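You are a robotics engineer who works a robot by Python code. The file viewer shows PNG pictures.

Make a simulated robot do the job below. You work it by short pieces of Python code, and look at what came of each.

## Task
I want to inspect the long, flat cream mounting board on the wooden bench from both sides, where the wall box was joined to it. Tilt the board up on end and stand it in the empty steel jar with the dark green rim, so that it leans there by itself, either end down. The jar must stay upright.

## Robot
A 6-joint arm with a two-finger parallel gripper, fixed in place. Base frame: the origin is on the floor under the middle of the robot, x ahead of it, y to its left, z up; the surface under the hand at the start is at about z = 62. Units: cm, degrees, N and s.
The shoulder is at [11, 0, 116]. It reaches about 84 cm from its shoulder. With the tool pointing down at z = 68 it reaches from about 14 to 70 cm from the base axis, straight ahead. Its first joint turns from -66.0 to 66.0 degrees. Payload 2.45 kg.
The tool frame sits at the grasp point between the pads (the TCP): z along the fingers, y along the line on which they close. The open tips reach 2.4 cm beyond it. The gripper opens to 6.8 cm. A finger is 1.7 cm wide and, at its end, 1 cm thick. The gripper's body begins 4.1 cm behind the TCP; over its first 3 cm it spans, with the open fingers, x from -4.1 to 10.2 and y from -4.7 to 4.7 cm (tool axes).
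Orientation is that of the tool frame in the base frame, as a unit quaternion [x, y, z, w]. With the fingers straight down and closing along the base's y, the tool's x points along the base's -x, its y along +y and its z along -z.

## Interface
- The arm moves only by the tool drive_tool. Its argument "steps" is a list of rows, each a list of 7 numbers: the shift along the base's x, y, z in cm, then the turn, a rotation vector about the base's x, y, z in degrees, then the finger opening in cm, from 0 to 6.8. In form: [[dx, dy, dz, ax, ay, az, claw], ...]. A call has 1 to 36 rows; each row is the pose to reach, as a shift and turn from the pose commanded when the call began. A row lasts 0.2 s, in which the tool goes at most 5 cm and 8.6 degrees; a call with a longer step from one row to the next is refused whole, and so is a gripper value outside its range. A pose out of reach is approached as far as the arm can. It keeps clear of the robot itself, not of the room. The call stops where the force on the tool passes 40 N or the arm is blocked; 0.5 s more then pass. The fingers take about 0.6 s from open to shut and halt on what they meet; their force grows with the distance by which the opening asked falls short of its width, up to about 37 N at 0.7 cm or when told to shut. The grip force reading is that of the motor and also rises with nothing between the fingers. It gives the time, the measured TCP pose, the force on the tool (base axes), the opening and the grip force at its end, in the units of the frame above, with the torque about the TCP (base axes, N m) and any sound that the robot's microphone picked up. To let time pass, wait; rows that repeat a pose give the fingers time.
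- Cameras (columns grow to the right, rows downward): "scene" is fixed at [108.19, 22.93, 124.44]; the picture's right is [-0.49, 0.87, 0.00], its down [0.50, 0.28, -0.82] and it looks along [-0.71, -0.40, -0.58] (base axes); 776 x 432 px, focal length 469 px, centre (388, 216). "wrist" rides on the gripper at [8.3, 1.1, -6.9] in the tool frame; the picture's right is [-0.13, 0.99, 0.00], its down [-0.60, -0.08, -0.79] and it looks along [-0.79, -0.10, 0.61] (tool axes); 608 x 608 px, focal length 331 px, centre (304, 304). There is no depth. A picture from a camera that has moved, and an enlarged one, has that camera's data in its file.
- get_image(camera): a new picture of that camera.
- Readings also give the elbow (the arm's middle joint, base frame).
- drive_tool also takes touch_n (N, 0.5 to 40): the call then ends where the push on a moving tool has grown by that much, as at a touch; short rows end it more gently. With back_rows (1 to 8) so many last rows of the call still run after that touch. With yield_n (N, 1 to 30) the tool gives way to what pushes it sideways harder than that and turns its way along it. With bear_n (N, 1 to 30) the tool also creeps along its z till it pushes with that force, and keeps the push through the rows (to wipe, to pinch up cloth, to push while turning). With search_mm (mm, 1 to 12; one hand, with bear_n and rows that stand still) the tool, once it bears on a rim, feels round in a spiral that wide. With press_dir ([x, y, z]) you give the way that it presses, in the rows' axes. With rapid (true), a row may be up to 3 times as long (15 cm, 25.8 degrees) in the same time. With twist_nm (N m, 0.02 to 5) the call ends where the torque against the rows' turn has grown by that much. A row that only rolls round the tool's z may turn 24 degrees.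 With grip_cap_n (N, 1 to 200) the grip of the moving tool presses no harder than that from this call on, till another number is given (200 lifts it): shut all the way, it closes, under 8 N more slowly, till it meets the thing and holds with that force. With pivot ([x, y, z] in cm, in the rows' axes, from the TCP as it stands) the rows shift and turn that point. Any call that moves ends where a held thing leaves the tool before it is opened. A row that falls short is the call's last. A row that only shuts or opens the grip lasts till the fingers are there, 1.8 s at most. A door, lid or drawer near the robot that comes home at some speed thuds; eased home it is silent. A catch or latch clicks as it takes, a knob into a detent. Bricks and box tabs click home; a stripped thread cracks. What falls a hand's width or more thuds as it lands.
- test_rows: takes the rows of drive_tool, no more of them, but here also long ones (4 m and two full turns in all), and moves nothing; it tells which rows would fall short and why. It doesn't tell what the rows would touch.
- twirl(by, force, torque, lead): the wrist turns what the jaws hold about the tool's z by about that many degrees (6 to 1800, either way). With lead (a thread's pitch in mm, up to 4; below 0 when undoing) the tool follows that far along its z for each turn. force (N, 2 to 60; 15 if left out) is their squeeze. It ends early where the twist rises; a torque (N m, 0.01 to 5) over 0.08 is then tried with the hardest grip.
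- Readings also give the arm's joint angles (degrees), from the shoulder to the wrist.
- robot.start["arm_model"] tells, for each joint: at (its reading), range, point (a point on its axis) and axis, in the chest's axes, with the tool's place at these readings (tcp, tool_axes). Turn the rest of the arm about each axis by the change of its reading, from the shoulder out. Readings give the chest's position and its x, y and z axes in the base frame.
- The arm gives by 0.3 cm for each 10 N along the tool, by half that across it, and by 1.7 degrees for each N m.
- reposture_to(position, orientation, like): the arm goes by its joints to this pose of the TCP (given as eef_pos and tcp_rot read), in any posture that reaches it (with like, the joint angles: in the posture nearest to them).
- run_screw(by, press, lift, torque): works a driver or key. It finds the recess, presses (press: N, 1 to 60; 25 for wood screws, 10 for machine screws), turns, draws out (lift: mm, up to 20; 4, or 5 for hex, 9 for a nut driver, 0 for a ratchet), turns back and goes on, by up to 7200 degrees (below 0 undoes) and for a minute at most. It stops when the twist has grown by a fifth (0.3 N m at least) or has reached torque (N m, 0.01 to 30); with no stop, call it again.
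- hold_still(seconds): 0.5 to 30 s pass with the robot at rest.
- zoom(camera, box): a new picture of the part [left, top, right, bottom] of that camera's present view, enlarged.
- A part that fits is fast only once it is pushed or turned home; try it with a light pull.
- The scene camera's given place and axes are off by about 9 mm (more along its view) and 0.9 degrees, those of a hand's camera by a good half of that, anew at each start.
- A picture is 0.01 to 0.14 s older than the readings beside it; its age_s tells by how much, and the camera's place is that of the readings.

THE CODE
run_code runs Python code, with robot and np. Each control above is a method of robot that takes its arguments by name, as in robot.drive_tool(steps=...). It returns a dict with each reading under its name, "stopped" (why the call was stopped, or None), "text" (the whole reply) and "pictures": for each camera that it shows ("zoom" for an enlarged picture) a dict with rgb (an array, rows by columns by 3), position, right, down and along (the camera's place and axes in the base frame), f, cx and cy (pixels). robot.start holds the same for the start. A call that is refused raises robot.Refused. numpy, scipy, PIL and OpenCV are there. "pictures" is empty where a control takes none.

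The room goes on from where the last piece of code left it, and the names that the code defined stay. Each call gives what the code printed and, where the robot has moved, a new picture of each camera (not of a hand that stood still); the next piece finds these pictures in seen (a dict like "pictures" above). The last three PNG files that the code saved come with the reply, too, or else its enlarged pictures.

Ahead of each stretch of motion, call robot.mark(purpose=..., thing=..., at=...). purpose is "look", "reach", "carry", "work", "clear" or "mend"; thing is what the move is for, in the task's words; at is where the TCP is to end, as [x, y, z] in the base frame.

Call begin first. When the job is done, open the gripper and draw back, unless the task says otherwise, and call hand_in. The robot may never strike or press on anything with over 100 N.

Request:
begin()

```text
The code runs in /workdir/runs/start0.
time_s: 0.0
eef_pos: [41.48, -19.9, 95.27]
tcp_rot: [0.001, 1.0, 0.0, 0.0]
wrist_force: [-0.4, 0.3, 0.2]
moment: [0.0, -0.01, 0.02]
grip_width: 6.78
grasp_force: 0.1
joint angles: [33.3, 29.5, 0.0, 123.3, -0.2, 27.2, -33.1]
elbow: [26.17, -10.01, 142.33]
chest position: [11.03, 0.04, 116.01]
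chest axes: [[1.0, 0.0, 0.0], [0.0, 1.0, 0.0], [0.0, 0.0, 1.0]]
at 0 s; pictures: scene, wrist
```

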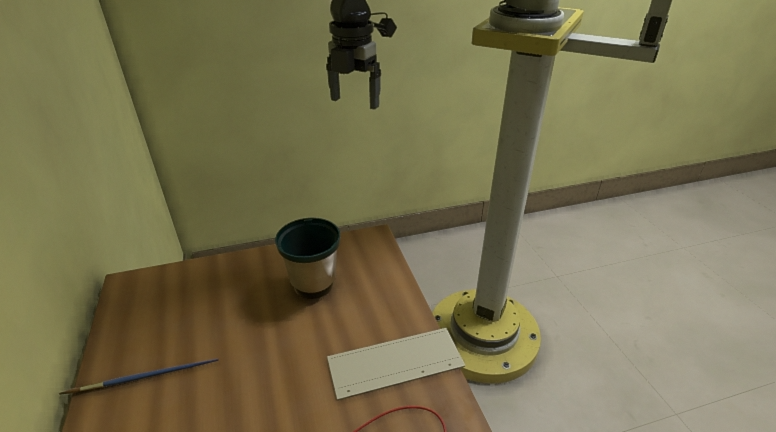

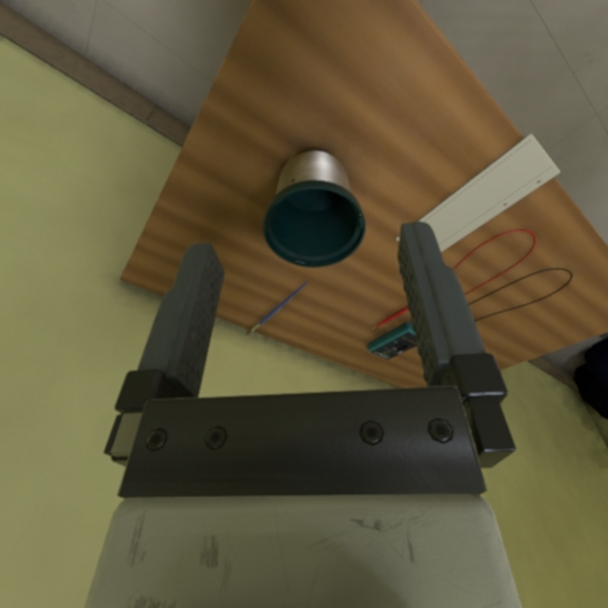

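```python
import numpy as np, json
from PIL import Image
print(robot.start.keys())
print(robot.start['arm_model'])
for k,p in robot.start['pictures'].items():
    print(k,{a:b for a,b in p.items() if a!='rgb'})
z1=robot.zoom(camera='scene',box=[310,300,490,420])
z2=robot.zoom(camera='scene',box=[250,200,380,310])
z3=robot.zoom(camera='wrist',box=[390,110,580,300])
for n,z in (('z1',z1),('z2',z2),('z3',z3)):
    p=z['pictures']['zoom']
    print({a:b for a,b in p.items() if a!='rgb'},p['rgb'].shape)
    Image.fromarray(p['rgb']).save(n+'.png')
```

```text
dict_keys(['stopped', 'text', 'time_s', 'eef_pos', 'tcp_rot', 'wrist_force', 'moment', 'grip_width', 'grasp_force', 'joint angles', 'elbow', 'chest position', 'chest axes', 'pictures', 'arm_model'])
{'at': [33.31, 29.49, 0.0, 123.28, -0.24, 27.18, -33.08], 'range': [[-64.0, 64.0], [-18.0, 155.0], [0.0, 0.0], [2.0, 147.0], [-164.0, 164.0], [-115.0, 115.0], [-172.0, 172.0]], 'point': [[0.0, 0.0, -11.8], [0.0, 0.0, 0.0], [3.91, -2.57, 8.27], [15.12, -9.93, 26.17], [21.45, -14.09, 17.71], [30.37, -19.96, -3.04], [30.37, -19.97, -9.64]], 'axis': [[0.0, 0.0, -1.0], [0.5492, 0.8357, 0.0], [0.0, 0.0, 0.0], [0.5492, 0.8357, 0.0], [0.3824, -0.2513, -0.8891], [0.546, 0.8378, -0.0019], [-0.0003, -0.0021, -1.0]], 'slides': [False, False, False, False, False, False, False], 'tcp': [30.37, -19.99, -20.74], 'tool_axes': [[-1.0, 0.0003, 0.0003], [0.0003, 1.0, -0.0021], [-0.0003, -0.0021, -1.0]]}
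scene {'position': array([108.19,  22.93, 124.44]), 'right': array([-0.4874,  0.8732,  0.    ]), 'down': array([ 0.503 ,  0.2808, -0.8174]), 'along': array([-0.7137, -0.3984, -0.5761]), 'f': 468.9, 'cx': 388.0, 'cy': 216.0, 'age_s': 0.042}
wrist {'position': array([ 33.12, -18.93, 102.2 ]), 'right': array([ 0.1294,  0.9916, -0.0024]), 'down': array([ 0.6036, -0.0768,  0.7936]), 'along': array([ 0.7867, -0.1042, -0.6084]), 'f': 331.2, 'cx': 304.0, 'cy': 304.0, 'age_s': 0.022}
{'position': array([108.19,  22.93, 124.44]), 'right': array([-0.4874,  0.8732,  0.    ]), 'down': array([ 0.503 ,  0.2808, -0.8174]), 'along': array([-0.7137, -0.3984, -0.5761]), 'f': 1688.2, 'cx': 344.8, 'cy': -302.4, 'age_s': 0.042} (432, 776, 3)
{'position': array([108.19,  22.93, 124.44]), 'right': array([-0.4874,  0.8732,  0.    ]), 'down': array([ 0.503 ,  0.2808, -0.8174]), 'along': array([-0.7137, -0.3984, -0.5761]), 'f': 1841.7, 'cx': 674.7, 'cy': 62.8, 'age_s': 0.042} (432, 776, 3)
{'position': array([ 33.12, -18.93, 102.2 ]), 'right': array([ 0.1294,  0.9916, -0.0024]), 'down': array([ 0.6036, -0.0768,  0.7936]), 'along': array([ 0.7867, -0.1042, -0.6084]), 'f': 1059.8, 'cx': -275.2, 'cy': 620.8, 'age_s': 0.022} (608, 608, 3)
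at 0 s; pictures: z1.png, z2.png, z3.png
```

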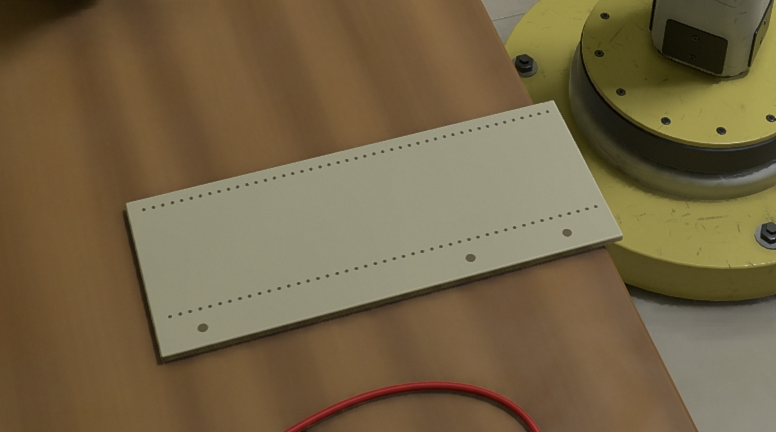

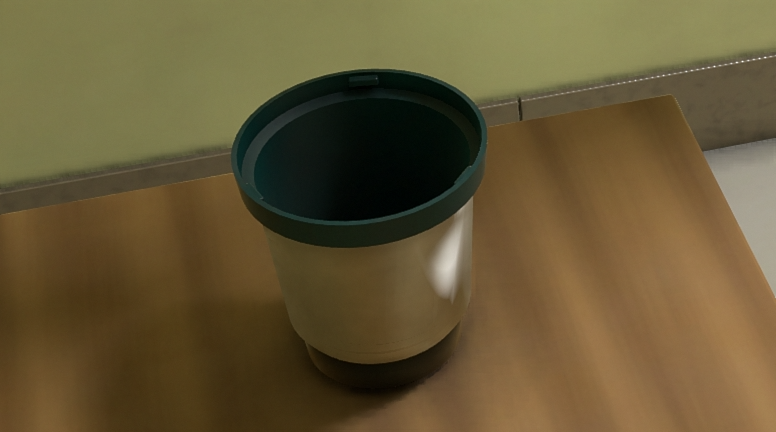

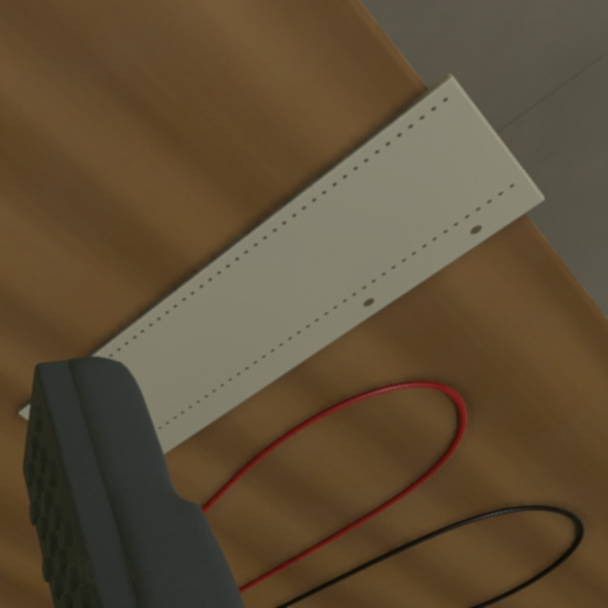

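```python
def ray(p,u,v):
    d=p['along']+p['right']*(u-p['cx'])/p['f']+p['down']*(v-p['cy'])/p['f']
    return np.array(p['position'],float),d/np.linalg.norm(d)
def onz(p,u,v,z):
    o,d=ray(p,u,v); return o+d*(z-o[2])/d[2]
def tri(*obs):
    A=np.zeros((3,3));b=np.zeros(3);rs=[]
    for p,u,v in obs:
        o,d=ray(p,u,v);M=np.eye(3)-np.outer(d,d);A+=M;b+=M@o;rs.append((o,M))
    x=np.linalg.solve(A,b)
    return x,[round(np.linalg.norm(M@(x-o)),2) for o,M in rs]
def proj(p,X):
    d=np.array(X,float)-p['position'];z=d@p['along']
    return np.array([p['cx']+p['f']*(d@p['right'])/z,p['cy']+p['f']*(d@p['down'])/z]).T
np.set_printoptions(precision=2,suppress=True)
P1=z1['pictures']['zoom'];P2=z2['pictures']['zoom'];P3=z3['pictures']['zoom']
S0=robot.start['pictures']['scene'];W0=robot.start['pictures']['wrist']
for n,a,b in (('c_edge_jar',(553,101),(451,75)),('c_edge_far',(622,237),(545,198)),('c_in_jar',(126,204),(18,412)),('h1',(567,233),(476,230)),('h2',(470.5,258),(369,302))):
    print(n,tri((P1,*a),(P3,*b)))
print('bench corner',tri((S0,106,274),(W0,121,277)))
for z in (62,62.5,63):
    print(z,[onz(P1,*a,z) for a in ((553,101),(622,237),(162,357),(126,204))])
    print(z,[onz(P3,*a,z) for a in ((451,75),(545,198),(18,412))])
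print('edge',[onz(S0,*a,62) for a in ((386,224),(491,431),(106,274),(62,431))])
print('edge',[onz(W0,*a,62) for a in ((416,0),(607,247),(121,277),(252,0))])
z4=robot.zoom(camera='wrist',box=[250,140,380,280]);P4=z4['pictures']['zoom'];Image.fromarray(P4['rgb']).save('z4.png')
z5=robot.zoom(camera='scene',box=[415,320,485,380]);P5=z5['pictures']['zoom'];Image.fromarray(P5['rgb']).save('z5.png')
z6=robot.zoom(camera='scene',box=[290,0,430,120]);P6=z6['pictures']['zoom'];Image.fromarray(P6['rgb']).save('z6.png')
```

```text
c_edge_jar (array([55.35,  5.03, 62.22]), [np.float64(0.18), np.float64(0.18)])
c_edge_far (array([61.04, 10.79, 62.25]), [np.float64(0.19), np.float64(0.19)])
c_in_jar (array([70.16, -9.36, 62.03]), [np.float64(0.19), np.float64(0.19)])
h1 (array([62.13,  8.6 , 62.35]), [np.float64(0.15), np.float64(0.15)])
h2 (array([65.34,  5.45, 62.3 ]), [np.float64(0.16), np.float64(0.16)])
bench corner (array([ 74.69, -59.54,  60.83]), [np.float64(0.62), np.float64(0.62)])
62 [array([55.29,  4.83, 62.  ]), array([60.98, 10.6 , 62.  ]), array([75.8, -3.8, 62. ]), array([70.2 , -9.56, 62.  ])]
62 [array([55.4 ,  5.33, 62.  ]), array([61.14, 11.16, 62.  ]), array([70.07, -9.2 , 62.  ])]
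62.5 [array([55.71,  4.98, 62.5 ]), array([61.36, 10.7 , 62.5 ]), array([76.06, -3.58, 62.5 ]), array([70.51, -9.3 , 62.5 ])]
62.5 [array([55.12,  5.03, 62.5 ]), array([60.79, 10.79, 62.5 ]), array([69.61, -9.32, 62.5 ])]
63 [array([56.13,  5.12, 63.  ]), array([61.74, 10.8 , 63.  ]), array([76.32, -3.37, 63.  ]), array([70.81, -9.04, 63.  ])]
63 [array([54.84,  4.73, 63.  ]), array([60.44, 10.42, 63.  ]), array([69.15, -9.44, 63.  ])]
edge [array([ 33.79, -19.12,  62.  ]), array([69.44, 17.82, 62.  ]), array([ 75.15, -59.02,  62.  ]), array([ 98.72, -34.64,  62.  ])]
edge [array([41.43, -9.87, 62.  ]), array([76.23, 24.98, 62.  ]), array([ 72.97, -57.58,  62.  ]), array([ 39.51, -24.63,  62.  ])]
at 0 s; pictures: z4.png, z5.png, z6.png
```

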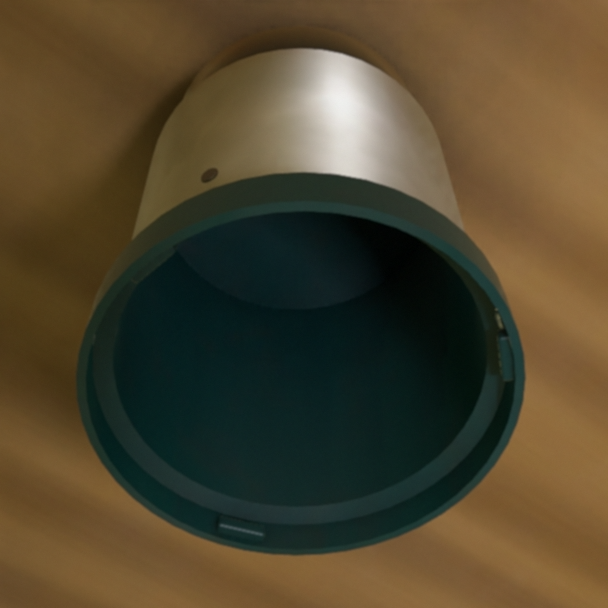

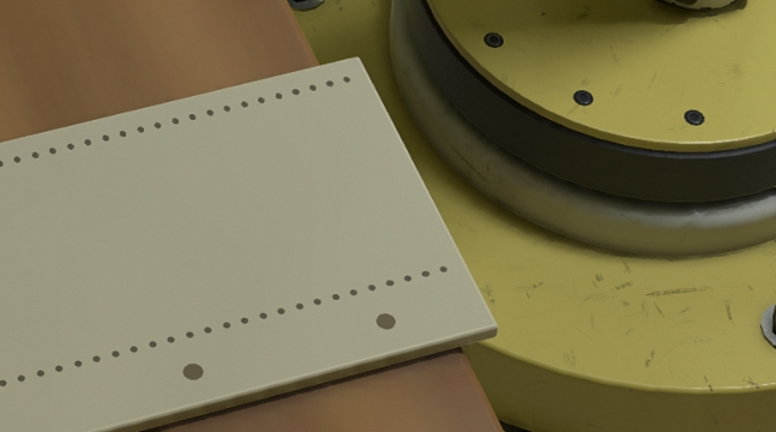

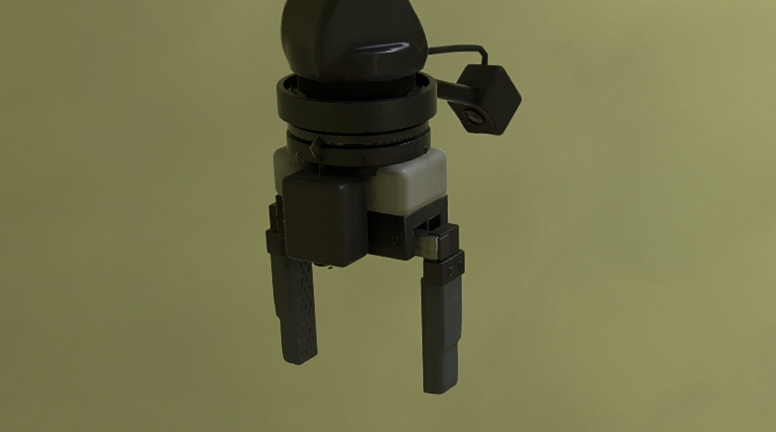

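```python
import cv2
from scipy.optimize import least_squares
def fitc(obs,x0):
    def r(x):
        out=[]
        for p,pts in obs:
            for u,v in pts:
                X=onz(p,u,v,x[2]); out.append(np.hypot(*(X[:2]-x[:2]))-x[3])
        return out
    s=least_squares(r,x0);return s.x,np.abs(s.fun).max()
rimS=[(232,157),(487,132),(370,69),(345,226),(275,98),(450,86),(260,205),(450,197),(400,219),(300,221)]
rimW=[(78,378),(524,375),(300,201),(300,554),(150,510),(470,490),(150,255),(450,250)]
print(fitc([(P2,rimS),(P4,rimW)],[55,-20,75,6]))
inS=[(254,172),(470,150),(370,97),(290,118),(440,111)]
inW=[(114,368),(486,370),(300,506),(170,465),(430,467)]
print(fitc([(P2,inS),(P4,inW)],[55,-20,75,6]))
def circ(c,r,n=120):
    t=np.linspace(0,2*np.pi,n);return np.c_[c[0]+r*np.cos(t),c[1]+r*np.sin(t),np.full(n,c[2])]
def draw(p,curves,name,s=1):
    im=np.ascontiguousarray(np.clip((p['rgb']/255.)**0.6*255,0,255).astype(np.uint8))
    if s!=1: im=cv2.resize(im,None,fx=s,fy=s,interpolation=cv2.INTER_CUBIC)
    for c,col in curves:
        q=proj(p,c)*s
        cv2.polylines(im,[np.round(q*16).astype(np.int32)],False,col,1,cv2.LINE_AA,4)
    Image.fromarray(im).save(name)
x,_=fitc([(P2,rimS),(P4,rimW)],[55,-20,75,6]);y,_=fitc([(P2,inS),(P4,inW)],[55,-20,75,6])
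cs=[(circ(x[:3],x[3]),(255,0,0)),(circ(y[:3],y[3]),(255,255,0)),(circ([x[0],x[1],61.8],4),(0,255,255)),(circ([x[0],x[1],64.5],4.3),(255,0,255))]
draw(P2,cs,'a.png',1.5);draw(P4,cs,'b.png',1.5)
```

```text
(array([ 57.47, -21.3 ,  73.53,   5.7 ]), np.float64(0.3519789444063095))
(array([ 57.46, -21.28,  72.66,   4.77]), np.float64(0.4122920401132424))
at 0 s; pictures: a.png, b.png
```

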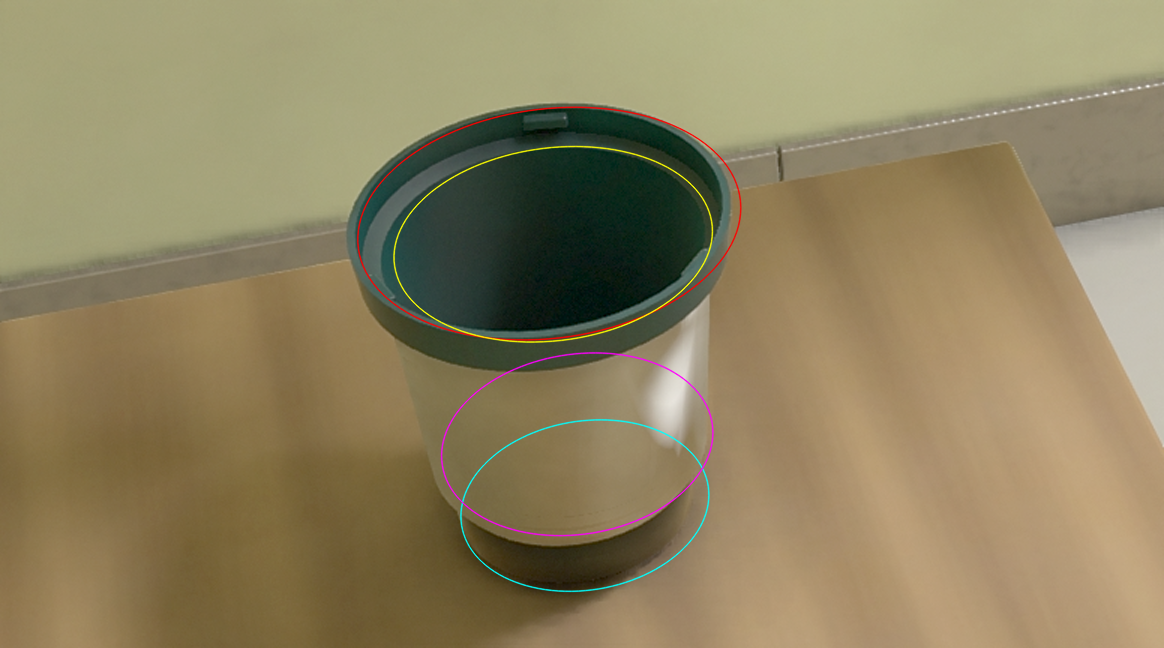

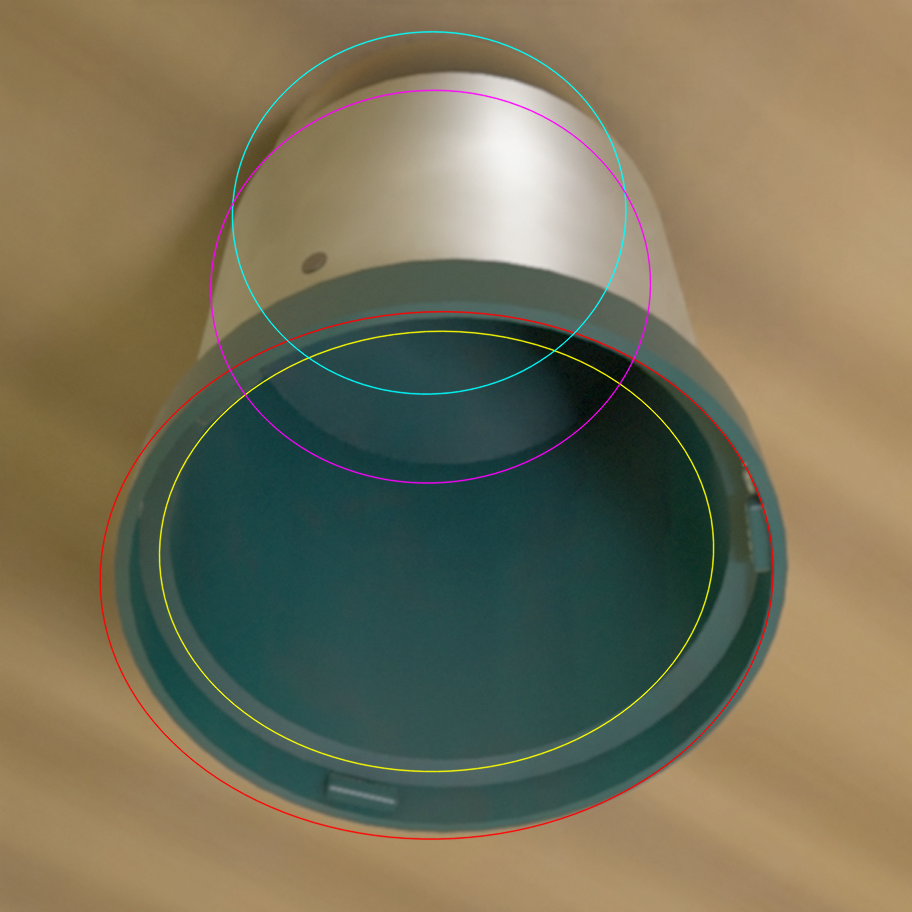

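```python
from scipy.spatial.transform import Rotation as R, Slerp
AM=robot.start['arm_model'];CH=np.array(robot.start['chest position'])
q0=np.array(AM['at']);PT=np.array(AM['point']);AX=np.array(AM['axis']);RG=np.array(AM['range'])
J=[0,1,3,4,5,6]
def fk(q,full=False):
    Rm=np.eye(3);t=np.zeros(3);pts=[]
    for k,i in enumerate(J):
        pts.append(Rm@PT[i]+t+CH)
        Ri=R.from_rotvec(AX[i]/np.linalg.norm(AX[i])*np.radians(q[k]-q0[i])).as_matrix()
        t=Rm@(PT[i]-Ri@PT[i])+t;Rm=Rm@Ri
    p=Rm@np.array(AM['tcp'])+t+CH;M=Rm@np.array(AM['tool_axes']).T
    return (p,M,pts) if full else (p,M)
def ik(p,M,qi):
    def r(q):
        a,B=fk(q);return np.r_[a-p,20*R.from_matrix(B@M.T).as_rotvec()]
    s=least_squares(r,np.clip(qi,RG[J,0]+.01,RG[J,1]-.01),bounds=(RG[J,0],RG[J,1]));return s.x,np.linalg.norm(s.fun)
def ori(yaw,pitch):
    # tool z heads along yaw, pitched down; tool y down when level
    y,p=np.radians([yaw,pitch]);z=np.array([np.cos(y)*np.cos(p),np.sin(y)*np.cos(p),-np.sin(p)])
    x=np.array([np.sin(y),-np.cos(y),0]);return np.c_[x,np.cross(z,x),z]
d=np.array([np.cos(np.radians(-44.2)),np.sin(np.radians(-44.2)),0]);w=np.array([-d[1],d[0],0]);E=np.array([58.2,7.9,62.1])
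p_s=np.array(robot.start['eef_pos']);M_s=R.from_quat(robot.start['tcp_rot']).as_matrix()
def track(p1,M1,p2,M2,q,n=12):
    sl=Slerp([0,1],R.from_matrix([M1,M2]))
    for s in np.linspace(0,1,n+1)[1:]:
        q,e=ik(p1+(p2-p1)*s,sl(s).as_matrix(),q)
    return q,e
for yaw in (-44.2,-38,-32,-25):
  for pitch in (0,5,30):
    for back in (1.7,3.5):
        M=ori(yaw,pitch);p=E-d*back
        q,e=track(p_s,M_s,p,M,q0[J]);print(yaw,pitch,back,q,round(e,2))
```

```text
-44.2 0 1.7 [ -32.68  138.57    9.94 -101.31   82.34   59.19] 0.45
-44.2 0 3.5 [-35.27 138.83   9.94 -99.07  84.02  59.2 ] 0.28
-44.2 5 1.7 [-32.64 129.53  25.8  -99.92  79.98  65.61] 0.0
-44.2 5 3.5 [-35.2  128.44  28.38 -97.8   81.24  66.95] 0.0
-44.2 30 1.7 [-29.43 107.7   58.75 -98.22  57.09  74.47] 0.0
-44.2 30 3.5 [-31.93 107.36  60.04 -96.35  57.77  75.5 ] 0.0
-38 0 1.7 [ -31.92  132.74   23.64 -108.51   82.09   67.67] 0.0
-38 0 3.5 [ -34.6   131.5    26.57 -106.2    83.59   68.98] 0.0
-38 5 1.7 [ -31.82  125.45   36.1  -107.69   78.96   72.39] 0.0
-38 5 3.5 [ -34.51  124.85   37.81 -105.29   80.07   73.22] 0.0
-38 30 1.7 [ -28.61  106.65   62.89 -107.28   56.35   78.45] 0.0
-38 30 3.5 [ -31.2   106.37   64.12 -105.25   57.05   79.39] 0.0
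-32 0 1.7 [ -30.76  128.68   33.81 -116.14   82.08   74.33] 0.0
-32 0 3.5 [ -33.56  128.01   35.7  -113.56   83.33   75.1 ] 0.0
-32 5 1.7 [ -30.67  123.24   42.73 -115.52   78.72   77.31] 0.0
-32 5 3.5 [ -33.47  122.8    44.18 -112.93   79.74   77.97] 0.0
-32 30 1.7 [ -27.51  105.9    66.36 -116.25   56.31   81.98] 0.0
-32 30 3.5 [ -30.18  105.66   67.57 -114.08   57.03   82.86] 0.0
-25 0 1.7 [ -28.91  126.24   41.12 -125.42   82.59   79.73] 0.0
-25 0 3.5 [ -31.84  125.77   42.72 -122.63   83.73   80.33] 0.0
-25 5 1.7 [ -28.82  121.61   48.5  -125.06   79.22   81.88] 0.0
-25 5 3.5 [ -31.74  121.27   49.85 -122.28   80.18   82.47] 0.0
-25 30 1.7 [ -25.82  105.27   69.8  -126.79   56.96   85.44] 0.0
-25 30 3.5 [ -28.59  105.08   71.02 -124.49   57.73   86.28] 0.0
at 0 s; pictures: none, as the robot has not moved
```

```python
last=robot.start
def pose(r=None):
    r=r or last
    return np.array(r['eef_pos'],float),R.from_quat(r['tcp_rot']).as_matrix()
def ease(n):
    t=np.arange(1,n+1)/n;return t*t*(3-2*t)
def rows_to(p2,M2,g1,g2,n):
    p1,M1=pose();rv=np.degrees(R.from_matrix(M2@M1.T).as_rotvec())
    return [[*map(float,(p2-p1)*s),*map(float,rv*s),float(g1+(g2-g1)*s)] for s in ease(n)]
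def drive(rows,**k):
    global last
    last=robot.drive_tool(steps=rows,**k);print(last['text']);return last
YAW=-35
Mg=ori(YAW,0);zg=Mg[:,2]
tip_goal=E+d*0.6;tip_goal[2]=62.1
pre=tip_goal-zg*(2.4+3.5)
rows=rows_to(pre,Mg,6.8,3.0,22)
print(pre,robot.test_rows(steps=rows)['text'])
q=q0[J]
for r in rows[::2]+rows[-1:]:
    q,e=ik(p_s+r[:3],R.from_rotvec(np.radians(r[3:6])).as_matrix()@M_s,q);print(p_s+r[:3],q,round(e,2))
```

```text
[53.8  10.87 62.1 ] every row is in reach
[ 41.55 -19.72  95.07] [ 32.79  29.69 123.52  -0.62  26.31 -32.37] 0.0
[ 42.1  -18.34  93.59] [ 29.39  31.02 125.92  -7.61  19.23 -24.35] 0.0
[ 43.1  -15.85  90.91] [ 22.77  34.82 129.05 -49.36   9.64  19.99] 0.0
[ 44.43 -12.54  87.33] [  13.14   42.51  130.43 -120.46   17.79   96.05] 0.0
[45.98 -8.67 83.16] [   1.37   54.12  127.53 -128.8    34.82  111.78] 0.0
[47.64 -4.52 78.69] [ -10.66   67.73  119.2  -123.54   49.72  114.21] 0.0
[49.3  -0.37 74.21] [ -20.86   81.43  106.15 -115.59   61.39  110.61] 0.0
[50.85  3.5  70.04] [ -28.21   94.5    89.86 -109.45   70.95  103.21] 0.0
[52.18  6.82 66.46] [ -32.82  106.8    71.87 -106.75   78.54   93.87] 0.0
[53.17  9.31 63.78] [ -35.35  117.91   53.86 -106.79   83.35   84.2 ] 0.0
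[53.72 10.68 62.3 ] [ -36.44  126.09   39.73 -107.66   85.1    76.76] 0.0
[53.8  10.87 62.1 ] [ -36.57  127.46   37.3  -107.82   85.23   75.5 ] 0.0
at 0 s; pictures: scene, wrist
```

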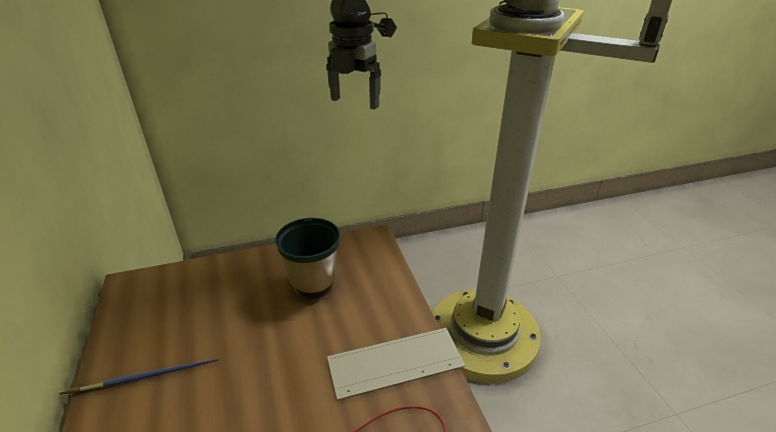

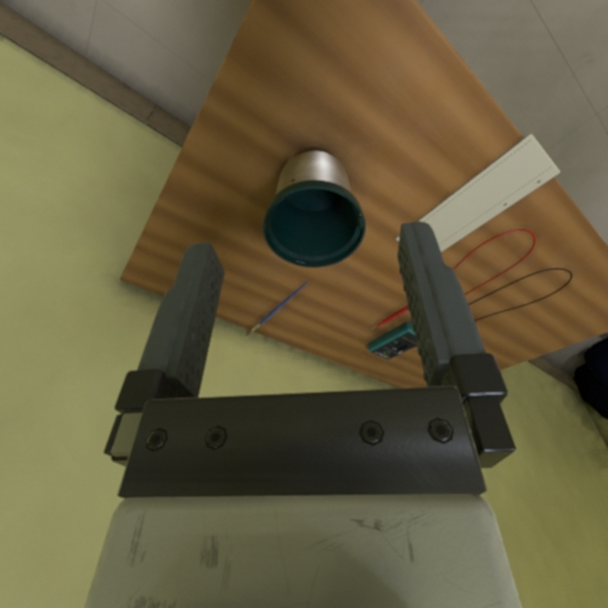

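```python
q_pre=q.copy()
EDGE=E+d*0.9
def jrows(qa,qb,p2,M2,g1,g2,n,blend=0.0):
    p1,M1=pose();pa,Ma=fk(qa);pb,Mb=fk(qb);out=[]
    for s in ease(n):
        p,M=fk(qa+(qb-qa)*s)
        p=p+(p1-pa)*(1-s)+(p2-pb)*s
        p=p*(1-blend)+blend*(p1+(p2-p1)*s)
        c=R.from_matrix(M1@Ma.T).as_rotvec()*(1-s)+R.from_matrix(M2@Mb.T).as_rotvec()*s
        M=R.from_rotvec(c).as_matrix()@M
        out.append([*map(float,p-p1),*map(float,np.degrees(R.from_matrix(M@M1.T).as_rotvec())),float(g1+(g2-g1)*s)])
    return out
def maxstep(rows):
    a=np.vstack([np.zeros(7),rows]);Rr=R.from_rotvec(np.radians(a[:,3:6]))
    return np.linalg.norm(np.diff(a[:,:3],axis=0),axis=1).max(),np.degrees((Rr[1:]*Rr[:-1].inv()).magnitude()).max()
for bl in (0,1):
  rows=jrows(q0[J],q_pre,pre,Mg,6.8,3.0,24,bl);print(maxstep(rows));q=q0[J]
  for r in rows[1::2]:
    M=R.from_rotvec(np.radians(r[3:6])).as_matrix()@M_s;p=p_s+r[:3]
    q,e=ik(p,M,q);tip=p+M@[0,r[6]/2+1,2.4];cam=p+M@[10.5,3,-4.1]
    print(p,q,'tip in/z',round((tip-EDGE)@d,1),round(tip[2],1),'cam',round((cam-EDGE)@d,1),round(cam[2],1))
```

```text
(np.float64(3.148746602582966), np.float64(9.316443350938764))
[ 42.06 -19.61  94.58] [ 31.86  31.47 121.47  -2.11  28.43 -30.99] tip in/z 3.6 92.2 cam -2.7 99.0
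[ 43.6  -18.78  92.61] [ 28.07  36.8  116.79  -7.96  31.58 -25.12] tip in/z 3.9 90.2 cam -1.7 97.8
[ 45.73 -17.5   89.5 ] [ 22.35  44.85 109.72 -16.81  36.34 -16.22] tip in/z 4.4 86.9 cam -0.4 95.7
[ 48.21 -15.81  85.48] [ 15.17  54.93 100.86 -27.91  42.3   -5.05] tip in/z 5.0 82.7 cam 0.7 92.6
[ 50.92 -13.61  80.93] [  7.01  66.37  90.82 -40.53  49.06   7.64] tip in/z 5.8 77.8 cam 1.0 88.2
[ 53.63 -10.63  76.27] [ -1.64  78.49  80.18 -53.9   56.22  21.11] tip in/z 6.5 72.8 cam 0.4 82.9
[55.87 -6.65 71.95] [-10.29  90.62  69.55 -67.27  63.39  34.59] tip in/z 6.7 68.4 cam -1.2 77.0
[57.07 -1.87 68.3 ] [-18.46 102.07  59.52 -79.88  70.17  47.3 ] tip in/z 5.5 64.8 cam -3.2 71.1
[56.92  3.02 65.49] [-25.65 112.16  50.69 -90.98  76.15  58.51] tip in/z 3.1 62.3 cam -5.2 66.0
[55.76  7.17 63.57] [-31.4  120.21  43.64 -99.84  80.92  67.45] tip in/z -0.0 60.7 cam -6.9 62.2
[54.4   9.9  62.46] [ -35.2   125.54   38.98 -105.7    84.09   73.36] tip in/z -2.7 59.9 cam -8.0 59.9
[53.8  10.87 62.1 ] [ -36.57  127.46   37.3  -107.82   85.23   75.5 ] tip in/z -3.8 59.6 cam -8.5 59.1
(np.float64(2.923723809545743), np.float64(9.316443350938764))
[ 41.72 -19.29  94.62] [ 31.73  30.95 122.43  -2.13  28.   -30.84] tip in/z 3.1 92.2 cam -3.2 99.0
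[ 42.39 -17.62  92.81] [ 27.38  34.92 120.24  -8.2   30.06 -24.11] tip in/z 2.2 90.4 cam -3.4 98.0
[ 43.4  -15.09  90.09] [ 20.36  41.2  116.57 -17.44  33.51 -13.24] tip in/z 1.0 87.5 cam -3.8 96.3
[ 44.67 -11.92  86.67] [ 11.11  49.5  111.33 -28.49  38.57   0.66] tip in/z -0.2 83.8 cam -4.6 93.7
[46.11 -8.33 82.79] [  0.48  59.49 104.49 -39.97  45.27  15.89] tip in/z -1.3 79.6 cam -6.1 90.1
[47.64 -4.52 78.69] [-10.36  70.69  96.18 -51.25  53.3   30.98] tip in/z -2.0 75.3 cam -8.2 85.3
[49.16 -0.71 74.58] [-20.17  82.54  86.62 -62.48  61.95  44.96] tip in/z -2.3 71.0 cam -10.2 79.6
[50.6   2.89 70.7 ] [-27.93  94.44  76.06 -73.94  70.39  57.04] tip in/z -2.4 67.2 cam -11.2 73.5
[51.87  6.06 67.28] [-33.06 105.8   64.69 -85.55  77.63  66.39] tip in/z -2.7 64.1 cam -10.9 67.8
[52.88  8.59 64.56] [-35.64 116.01  52.92 -96.42  82.63  72.37] tip in/z -3.1 61.7 cam -9.9 63.2
[53.55 10.26 62.75] [ -36.46  124.02   42.3  -104.63   84.86   75.02] tip in/z -3.6 60.2 cam -8.9 60.2
[53.8  10.87 62.1 ] [ -36.57  127.46   37.3  -107.82   85.23   75.5 ] tip in/z -3.8 59.6 cam -8.5 59.1
at 0 s; pictures: none, as the robot has not moved
```

```python
rows=jrows(q0[J],q_pre,pre,Mg,6.8,3.0,27,1);print(maxstep(rows))
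robot.mark(purpose='reach',thing='cream mounting board',at=[float(v) for v in pre])
r1=drive(rows)
print(r1['pictures'].keys())
```

```text
(np.float64(2.6037043774848962), np.float64(8.289397412867139))
time_s: 6.0
eef_pos: [53.71, 10.69, 62.09]
tcp_rot: [0.326, -0.626, 0.629, -0.327]
wrist_force: [0.2, 0.2, 0.3]
moment: [-0.01, 0.01, -0.01]
grip_width: 2.89
grasp_force: 0.2
joint angles: [-36.5, 127.6, 0.0, 37.2, -108.0, 85.4, 75.4]
elbow: [29.72, 14.08, 94.25]
joints allow a turn about the tool's z of: [90.0, -240.0]
chest position: [11.03, 0.04, 116.01]
chest axes: [[1.0, 0.0, 0.0], [0.0, 1.0, 0.0], [0.0, 0.0, 1.0]]
dict_keys([])
at 6 s; pictures: scene, wrist
```

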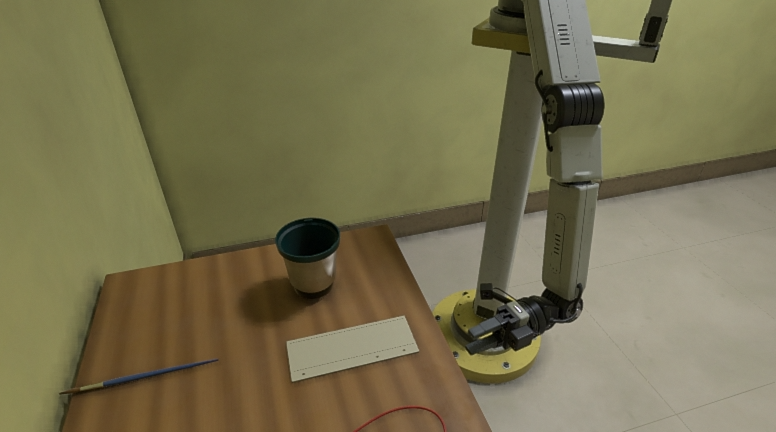

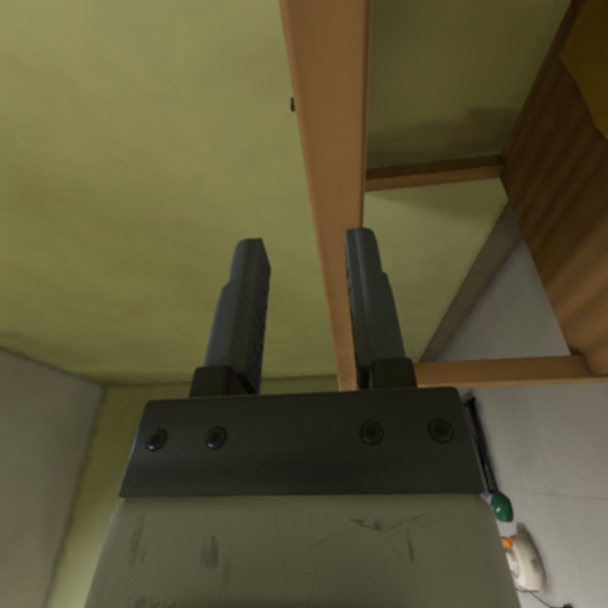

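```python
S1=seen['scene'];W1=seen['wrist']
def zoom(cam,box,name):
    p=robot.zoom(camera=cam,box=box)['pictures']['zoom'];Image.fromarray(p['rgb']).save(name+'.png');return p
A1=zoom('scene',[270,295,450,395],'a')
A2=zoom('scene',[440,280,560,370],'b')
A3=zoom('wrist',[220,180,420,380],'c')
print({a:b for a,b in W1.items() if a!='rgb'})
```

```text
{'position': array([43.31,  7.75, 61.02]), 'right': array([ 0.08,  0.1 , -0.99]), 'down': array([-0.3 ,  0.95,  0.07]), 'along': array([0.95, 0.3 , 0.1 ]), 'f': 331.2, 'cx': 304.0, 'cy': 304.0, 'age_s': 0.025}
at 6 s; pictures: a.png, b.png, c.png
```

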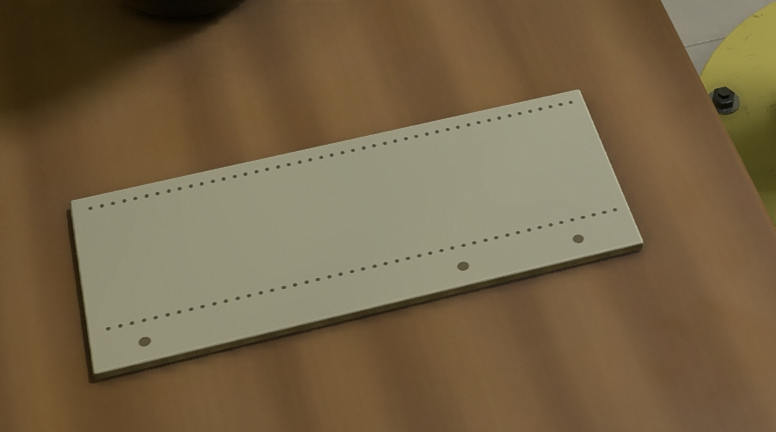

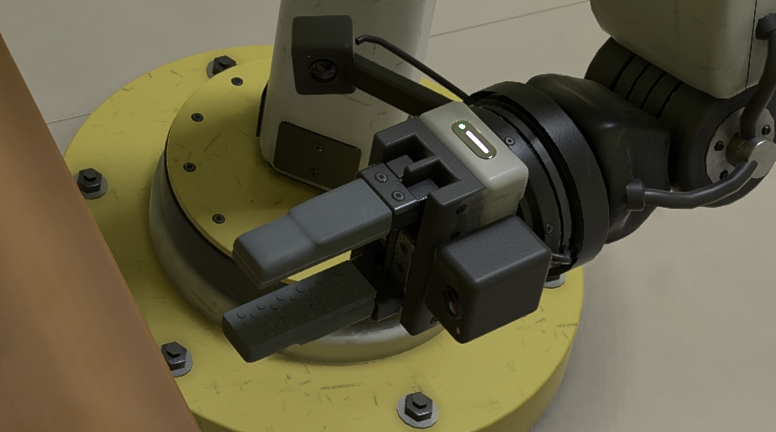

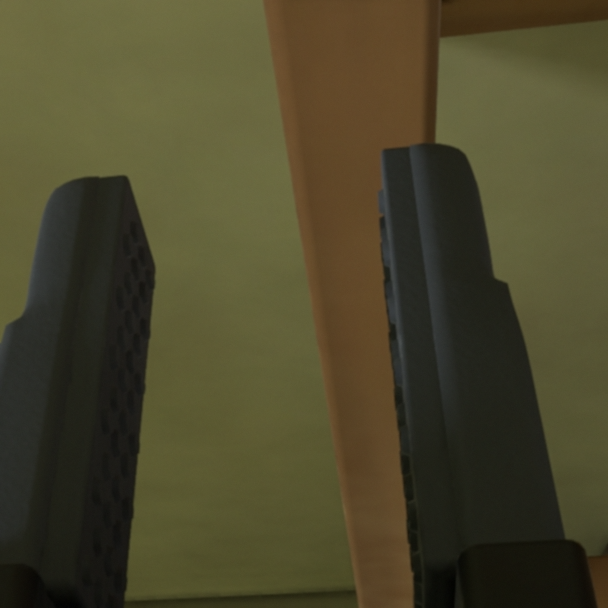

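```python
cor=[onz(A1,*a,62.25) for a in ((579,90),(643,242),(95,374),(71,201))]
for c in cor: print(c,'in',round((c-EDGE)@d,2),'side',round((c-EDGE)@w,2))
Bc=np.mean(cor,0);ax=(cor[2]+cor[3]-cor[0]-cor[1]);print(Bc,np.degrees(np.arctan2(ax[1],ax[0])),np.linalg.norm(ax)/2)
def onplane(p,u,v,o0,n):
    o,dd=ray(p,u,v);return o+dd*((o0-o)@n)/(dd@n)
for uv in ((264,0),(311,304),(355,590),(440,0),(437,130)):
    print(onplane(A3,*uv,EDGE,d))
for uv in ((279,0),(298,120),(371,0)):
    print(onplane(W1,*uv,EDGE,d))
print('edge scene',[ (round((onz(S0,*a,61.9)-EDGE)@d,2),round((onz(S0,*a,61.9)-EDGE)@w,2)) for a in ((386,224),(491,431))],[round((onz(A1,*a,61.9)-EDGE)@d,2) for a in ((661,0),(775,226))])
p,M=pose()
g=2.89/2
for n,t in (('low tip near',[-.85,g,2.4]),('low tip far',[.85,g,2.4]),('up tip near',[-.85,-g,2.4]),('up tip far',[.85,-g,2.4])):
    print(n,proj(A2,p+M@t),proj(A3,p+M@t))
g=6.78/2
for t in ([-.85,g,2.4],[.85,g,2.4],[-.85,-g,2.4],[.85,-g,2.4]):
    print(t,proj(P6,p_s+M_s@t),proj(W0,p_s+M_s@t))
B2=zoom('scene',[250,200,380,310],'a')
print(np.abs(B2['rgb'].astype(float)-P2['rgb']).mean())
```

```text
[56.48 -2.63 62.25] in 5.21 side -8.75
[62.11  3.04 62.25] in 5.29 side -0.76
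[ 76.82 -11.44  62.25] in 25.93 side -0.88
[ 71.14 -17.15  62.25] in 25.84 side -8.94
[66.64 -7.05 62.25] -44.630213373167436 20.63370157607904
[58.48  6.9  61.99]
[64.11 12.69 61.96]
[78.94 27.94 61.87]
[58.72  7.15 59.51]
[60.61  9.09 59.47]
[54.23  2.53 62.02]
[56.6   4.96 61.99]
[54.46  2.76 59.55]
edge scene [(np.float64(0.4), np.float64(-36.52)), (np.float64(0.2), np.float64(14.9))] [np.float64(0.06), np.float64(0.07)]
low tip near [251.13 329.16] [379.49 237.15]
low tip far [224.14 294.5 ] [374.91 131.02]
up tip near [260.1  274.03] [156.99 257.37]
up tip far [232.39 239.52] [127.29 156.18]
[-0.85, 3.39, 2.4] [439.89 393.76] [398.41 251.04]
[0.85, 3.39, 2.4] [457.71 381.86] [403.22 214.81]
[-0.85, -3.39, 2.4] [322.08 367.63] [226.92 266.49]
[0.85, -3.39, 2.4] [341.01 356.48] [212.39 234.07]
10.020265567328497
at 6 s; pictures: a.png
```

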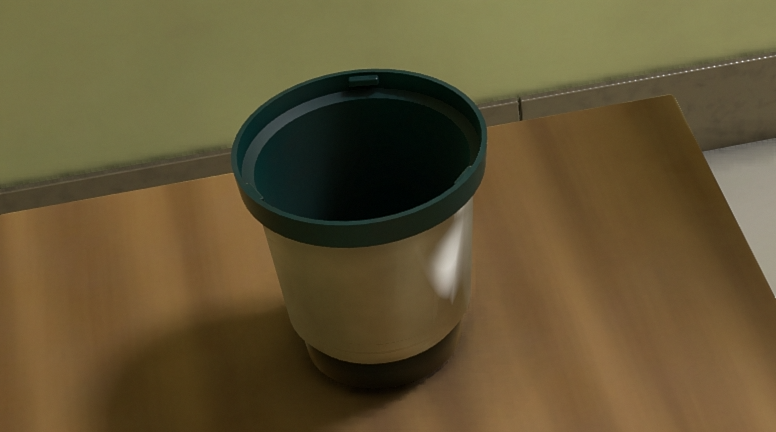

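```python
F1=zoom('scene',[455,315,505,360],'a')
Image.fromarray(cv2.resize(np.clip((P6['rgb'][290:410,260:480]/255.)**0.5*255,0,255).astype(np.uint8),None,fx=5,fy=5,interpolation=cv2.INTER_CUBIC)).save('b.png')
draw(A3,[],'c.png',1.5);draw(F1,[],'a.png',1.5)
print(F1['f'])
```

```text
4501.9
at 6 s; pictures: b.png, c.png, a.png
```

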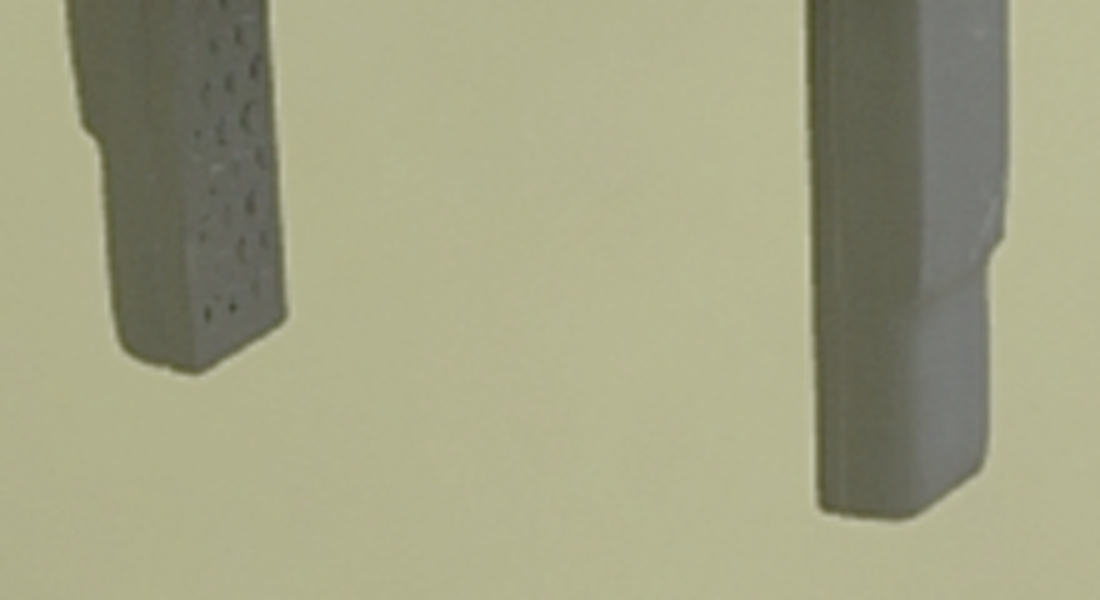

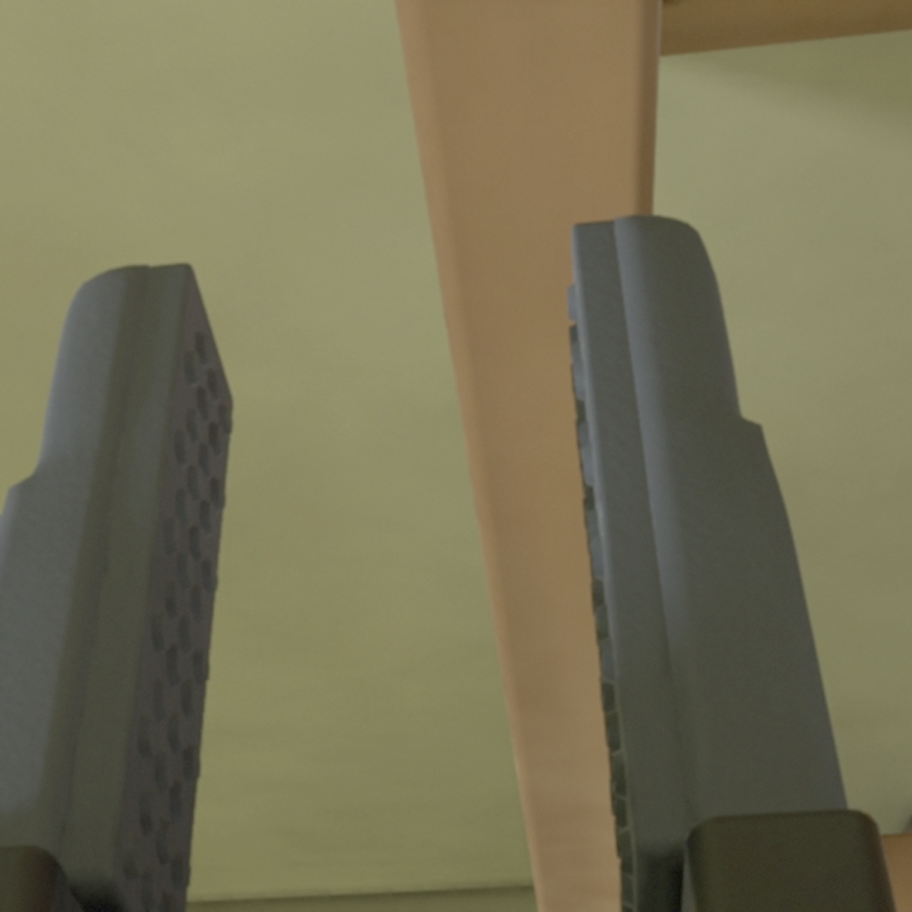

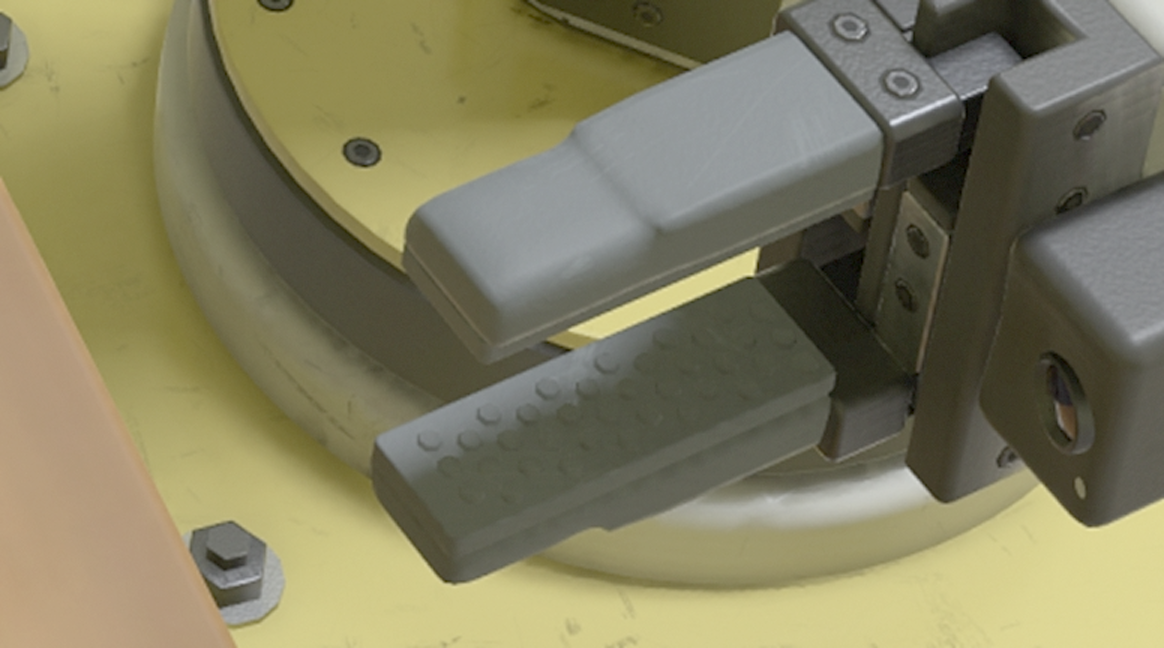

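```python
p_1,M_1=pose(r1)
T0=(p_s,M_s);T1=(p_1,M_1)
def adj(p,x,T=None):
    q=dict(p)
    if T is None: dp=x[0:3];Rr=R.from_rotvec(np.radians(x[3:6])).as_matrix()
    else: dp=T[1]@x[6:9];Rr=R.from_rotvec(T[1]@np.radians(x[9:12])).as_matrix()
    q['position']=p['position']+dp
    for k in ('right','down','along'): q[k]=Rr@p[k]
    return q
tips=[] # pic,is_wrist,T,g,sx,sy,uv
for sx,sy,uv in ((-1,-1,(198,375)),(1,-1,(288,320)),(-1,1,(820,513))): tips.append((P6,0,T0,6.78,sx,sy,(260+uv[0]/5,290+uv[1]/5)))
for sx,sy,uv in ((1,1,(374,437)),(-1,1,(454,541)),(1,-1,(403,268)),(-1,-1,(485,367))): tips.append((F1,0,T1,2.89,sx,sy,np.array(uv)/1.5))
for sx,sy,uv in ((1,-1,(190,263)),(-1,-1,(233,405)),(1,1,(573,224))): tips.append((A3,1,T1,2.89,sx,sy,np.array(uv)/1.5))
shared=[[(P1,None,a),(P3,T0,b)] for a,b in (((553,101),(451,75)),((622,237),(545,198)),((126,204),(18,412)),((567,233),(476,230)),((470.5,258),(369,302)))]
rims=[(P2,None,rimS[:3]+rimS[4:6]+[(345,222),(400,217)]),(P4,T0,rimW)]
edges=[(A1,None,(661,0)),(A1,None,(775,226)),(P1,None,(697,431)),(P2,None,(674,96)),(W0,T0,(416,0)),(W0,T0,(607,247)),(A3,T1,(264,0)),(A3,T1,(311,304)),(A3,T1,(355,590)),(W1,T1,(279,0))]
extra=[]
# x: 0-11 cams, 12 hw,13 e,14 zt, 15-18 jar, 19 edge offset,20 edge angle,21 bench z,22 board top z
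def res(x):
    r=list(x[0:3]/0.6)+list(x[3:6]/0.55)+list(x[6:9]/0.3)+list(x[9:12]/0.3)+[(x[12]-.82)/.05,x[13]/.05,(x[14]-2.38)/.06,(x[22]-x[21]-.38)/.08]
    for p,isw,T,g,sx,sy,uv in tips:
        X=T[0]+T[1]@[sx*x[12],sy*(g/2+x[13]),x[14]];c=adj(p,x,T if isw else None)
        r+=list((proj(c,X)-uv)/c['f']*((X-c['position'])@c['along'])/(0.04 if isw else 0.1))
    for ob in shared:
        Xs=np.array([onz(adj(p,x,T),*uv,x[22]) for p,T,uv in ob]);r+=list(((Xs-Xs.mean(0))[:,:2]/0.06).ravel())
    for p,T,pts in rims:
        c=adj(p,x,T);r+=[(np.hypot(*(onz(c,*uv,x[17])[:2]-x[15:17]))-x[18])/0.1 for uv in pts]
    a=np.radians(x[20]);ww=np.array([np.cos(a),np.sin(a),0]);o0=EDGE+d*x[19];o0[2]=x[21]
    for p,T,uv in edges:
        o,dd=ray(adj(p,x,T),*uv);n=np.cross(dd,ww);r.append((o-o0)@n/np.linalg.norm(n)/0.12)
    for f in extra: r+=f(x)
    return np.array(r)
x0=np.r_[np.zeros(12),.82,0,2.38,57.4,-21.2,73.5,5.7,0,45.5,62,62.4]
s=least_squares(res,x0);X=s.x;print(X);print(np.sqrt(np.diag(np.linalg.inv(s.jac.T@s.jac))));print(s.fun)
cor=[onz(adj(A1,X),*a,X[22]) for a in ((579,90),(643,242),(95,374),(71,201))]
for c in cor: print(c,'in',round((c-EDGE)@d-X[19],2),'side',round((c-EDGE)@w,2))
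Bc=np.mean(cor,0);ax=(cor[2]+cor[3]-cor[0]-cor[1]);print(Bc,np.degrees(np.arctan2(ax[1],ax[0])),np.linalg.norm(ax)/2,np.linalg.norm(cor[0]-cor[1]),np.linalg.norm(cor[2]-cor[3]))
```

```text
[ -1.44  -0.73  -0.73  -0.24  -0.14  -0.67   0.07   0.04   0.08   0.3
   0.32   0.04   0.81   0.05   2.36  56.67 -21.11  73.87   5.54  -0.29
  44.99  61.99  62.39]
[0.25 0.35 0.31 0.2  0.23 0.2  0.1  0.05 0.12 0.14 0.15 0.14 0.02 0.02
 0.05 0.07 0.06 0.07 0.03 0.09 0.2  0.06 0.08]
[-2.4  -1.21 -1.22 -0.44 -0.26 -1.22  0.23  0.12  0.25  1.01  1.05  0.13
 -0.15  0.94 -0.29  0.21  0.58  0.51  0.82  0.51 -0.42 -0.32  0.12 -0.01
  0.16 -0.29 -0.37 -0.44 -0.3  -0.19  0.05 -0.17  0.01  0.11 -0.02  0.22
  0.43  0.61 -0.43 -0.61  0.92 -0.08 -0.92  0.08  0.49  0.16 -0.49 -0.16
 -0.99 -0.47  0.99  0.47 -0.78 -0.45  0.78  0.45  0.47  0.51  0.78 -0.29
 -0.25 -0.8   1.31  0.07 -0.06  0.41 -0.26 -0.02 -0.32 -0.69 -0.87 -0.19
 -0.35 -0.04  0.07  0.23  0.2  -0.01 -0.14 -0.43  0.09]
[55.63 -2.66 62.39] in 4.92 side -9.36
[61.26  2.87 62.39] in 5.09 side -1.47
[ 75.53 -11.62  62.39] in 25.43 side -1.91
[ 69.86 -17.2   62.39] in 25.25 side -9.87
[65.57 -7.15 62.39] -45.522683884935326 20.339964082500845 7.886935955362598 7.959396453207803
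at 6 s; pictures: none, as the robot has not moved
```

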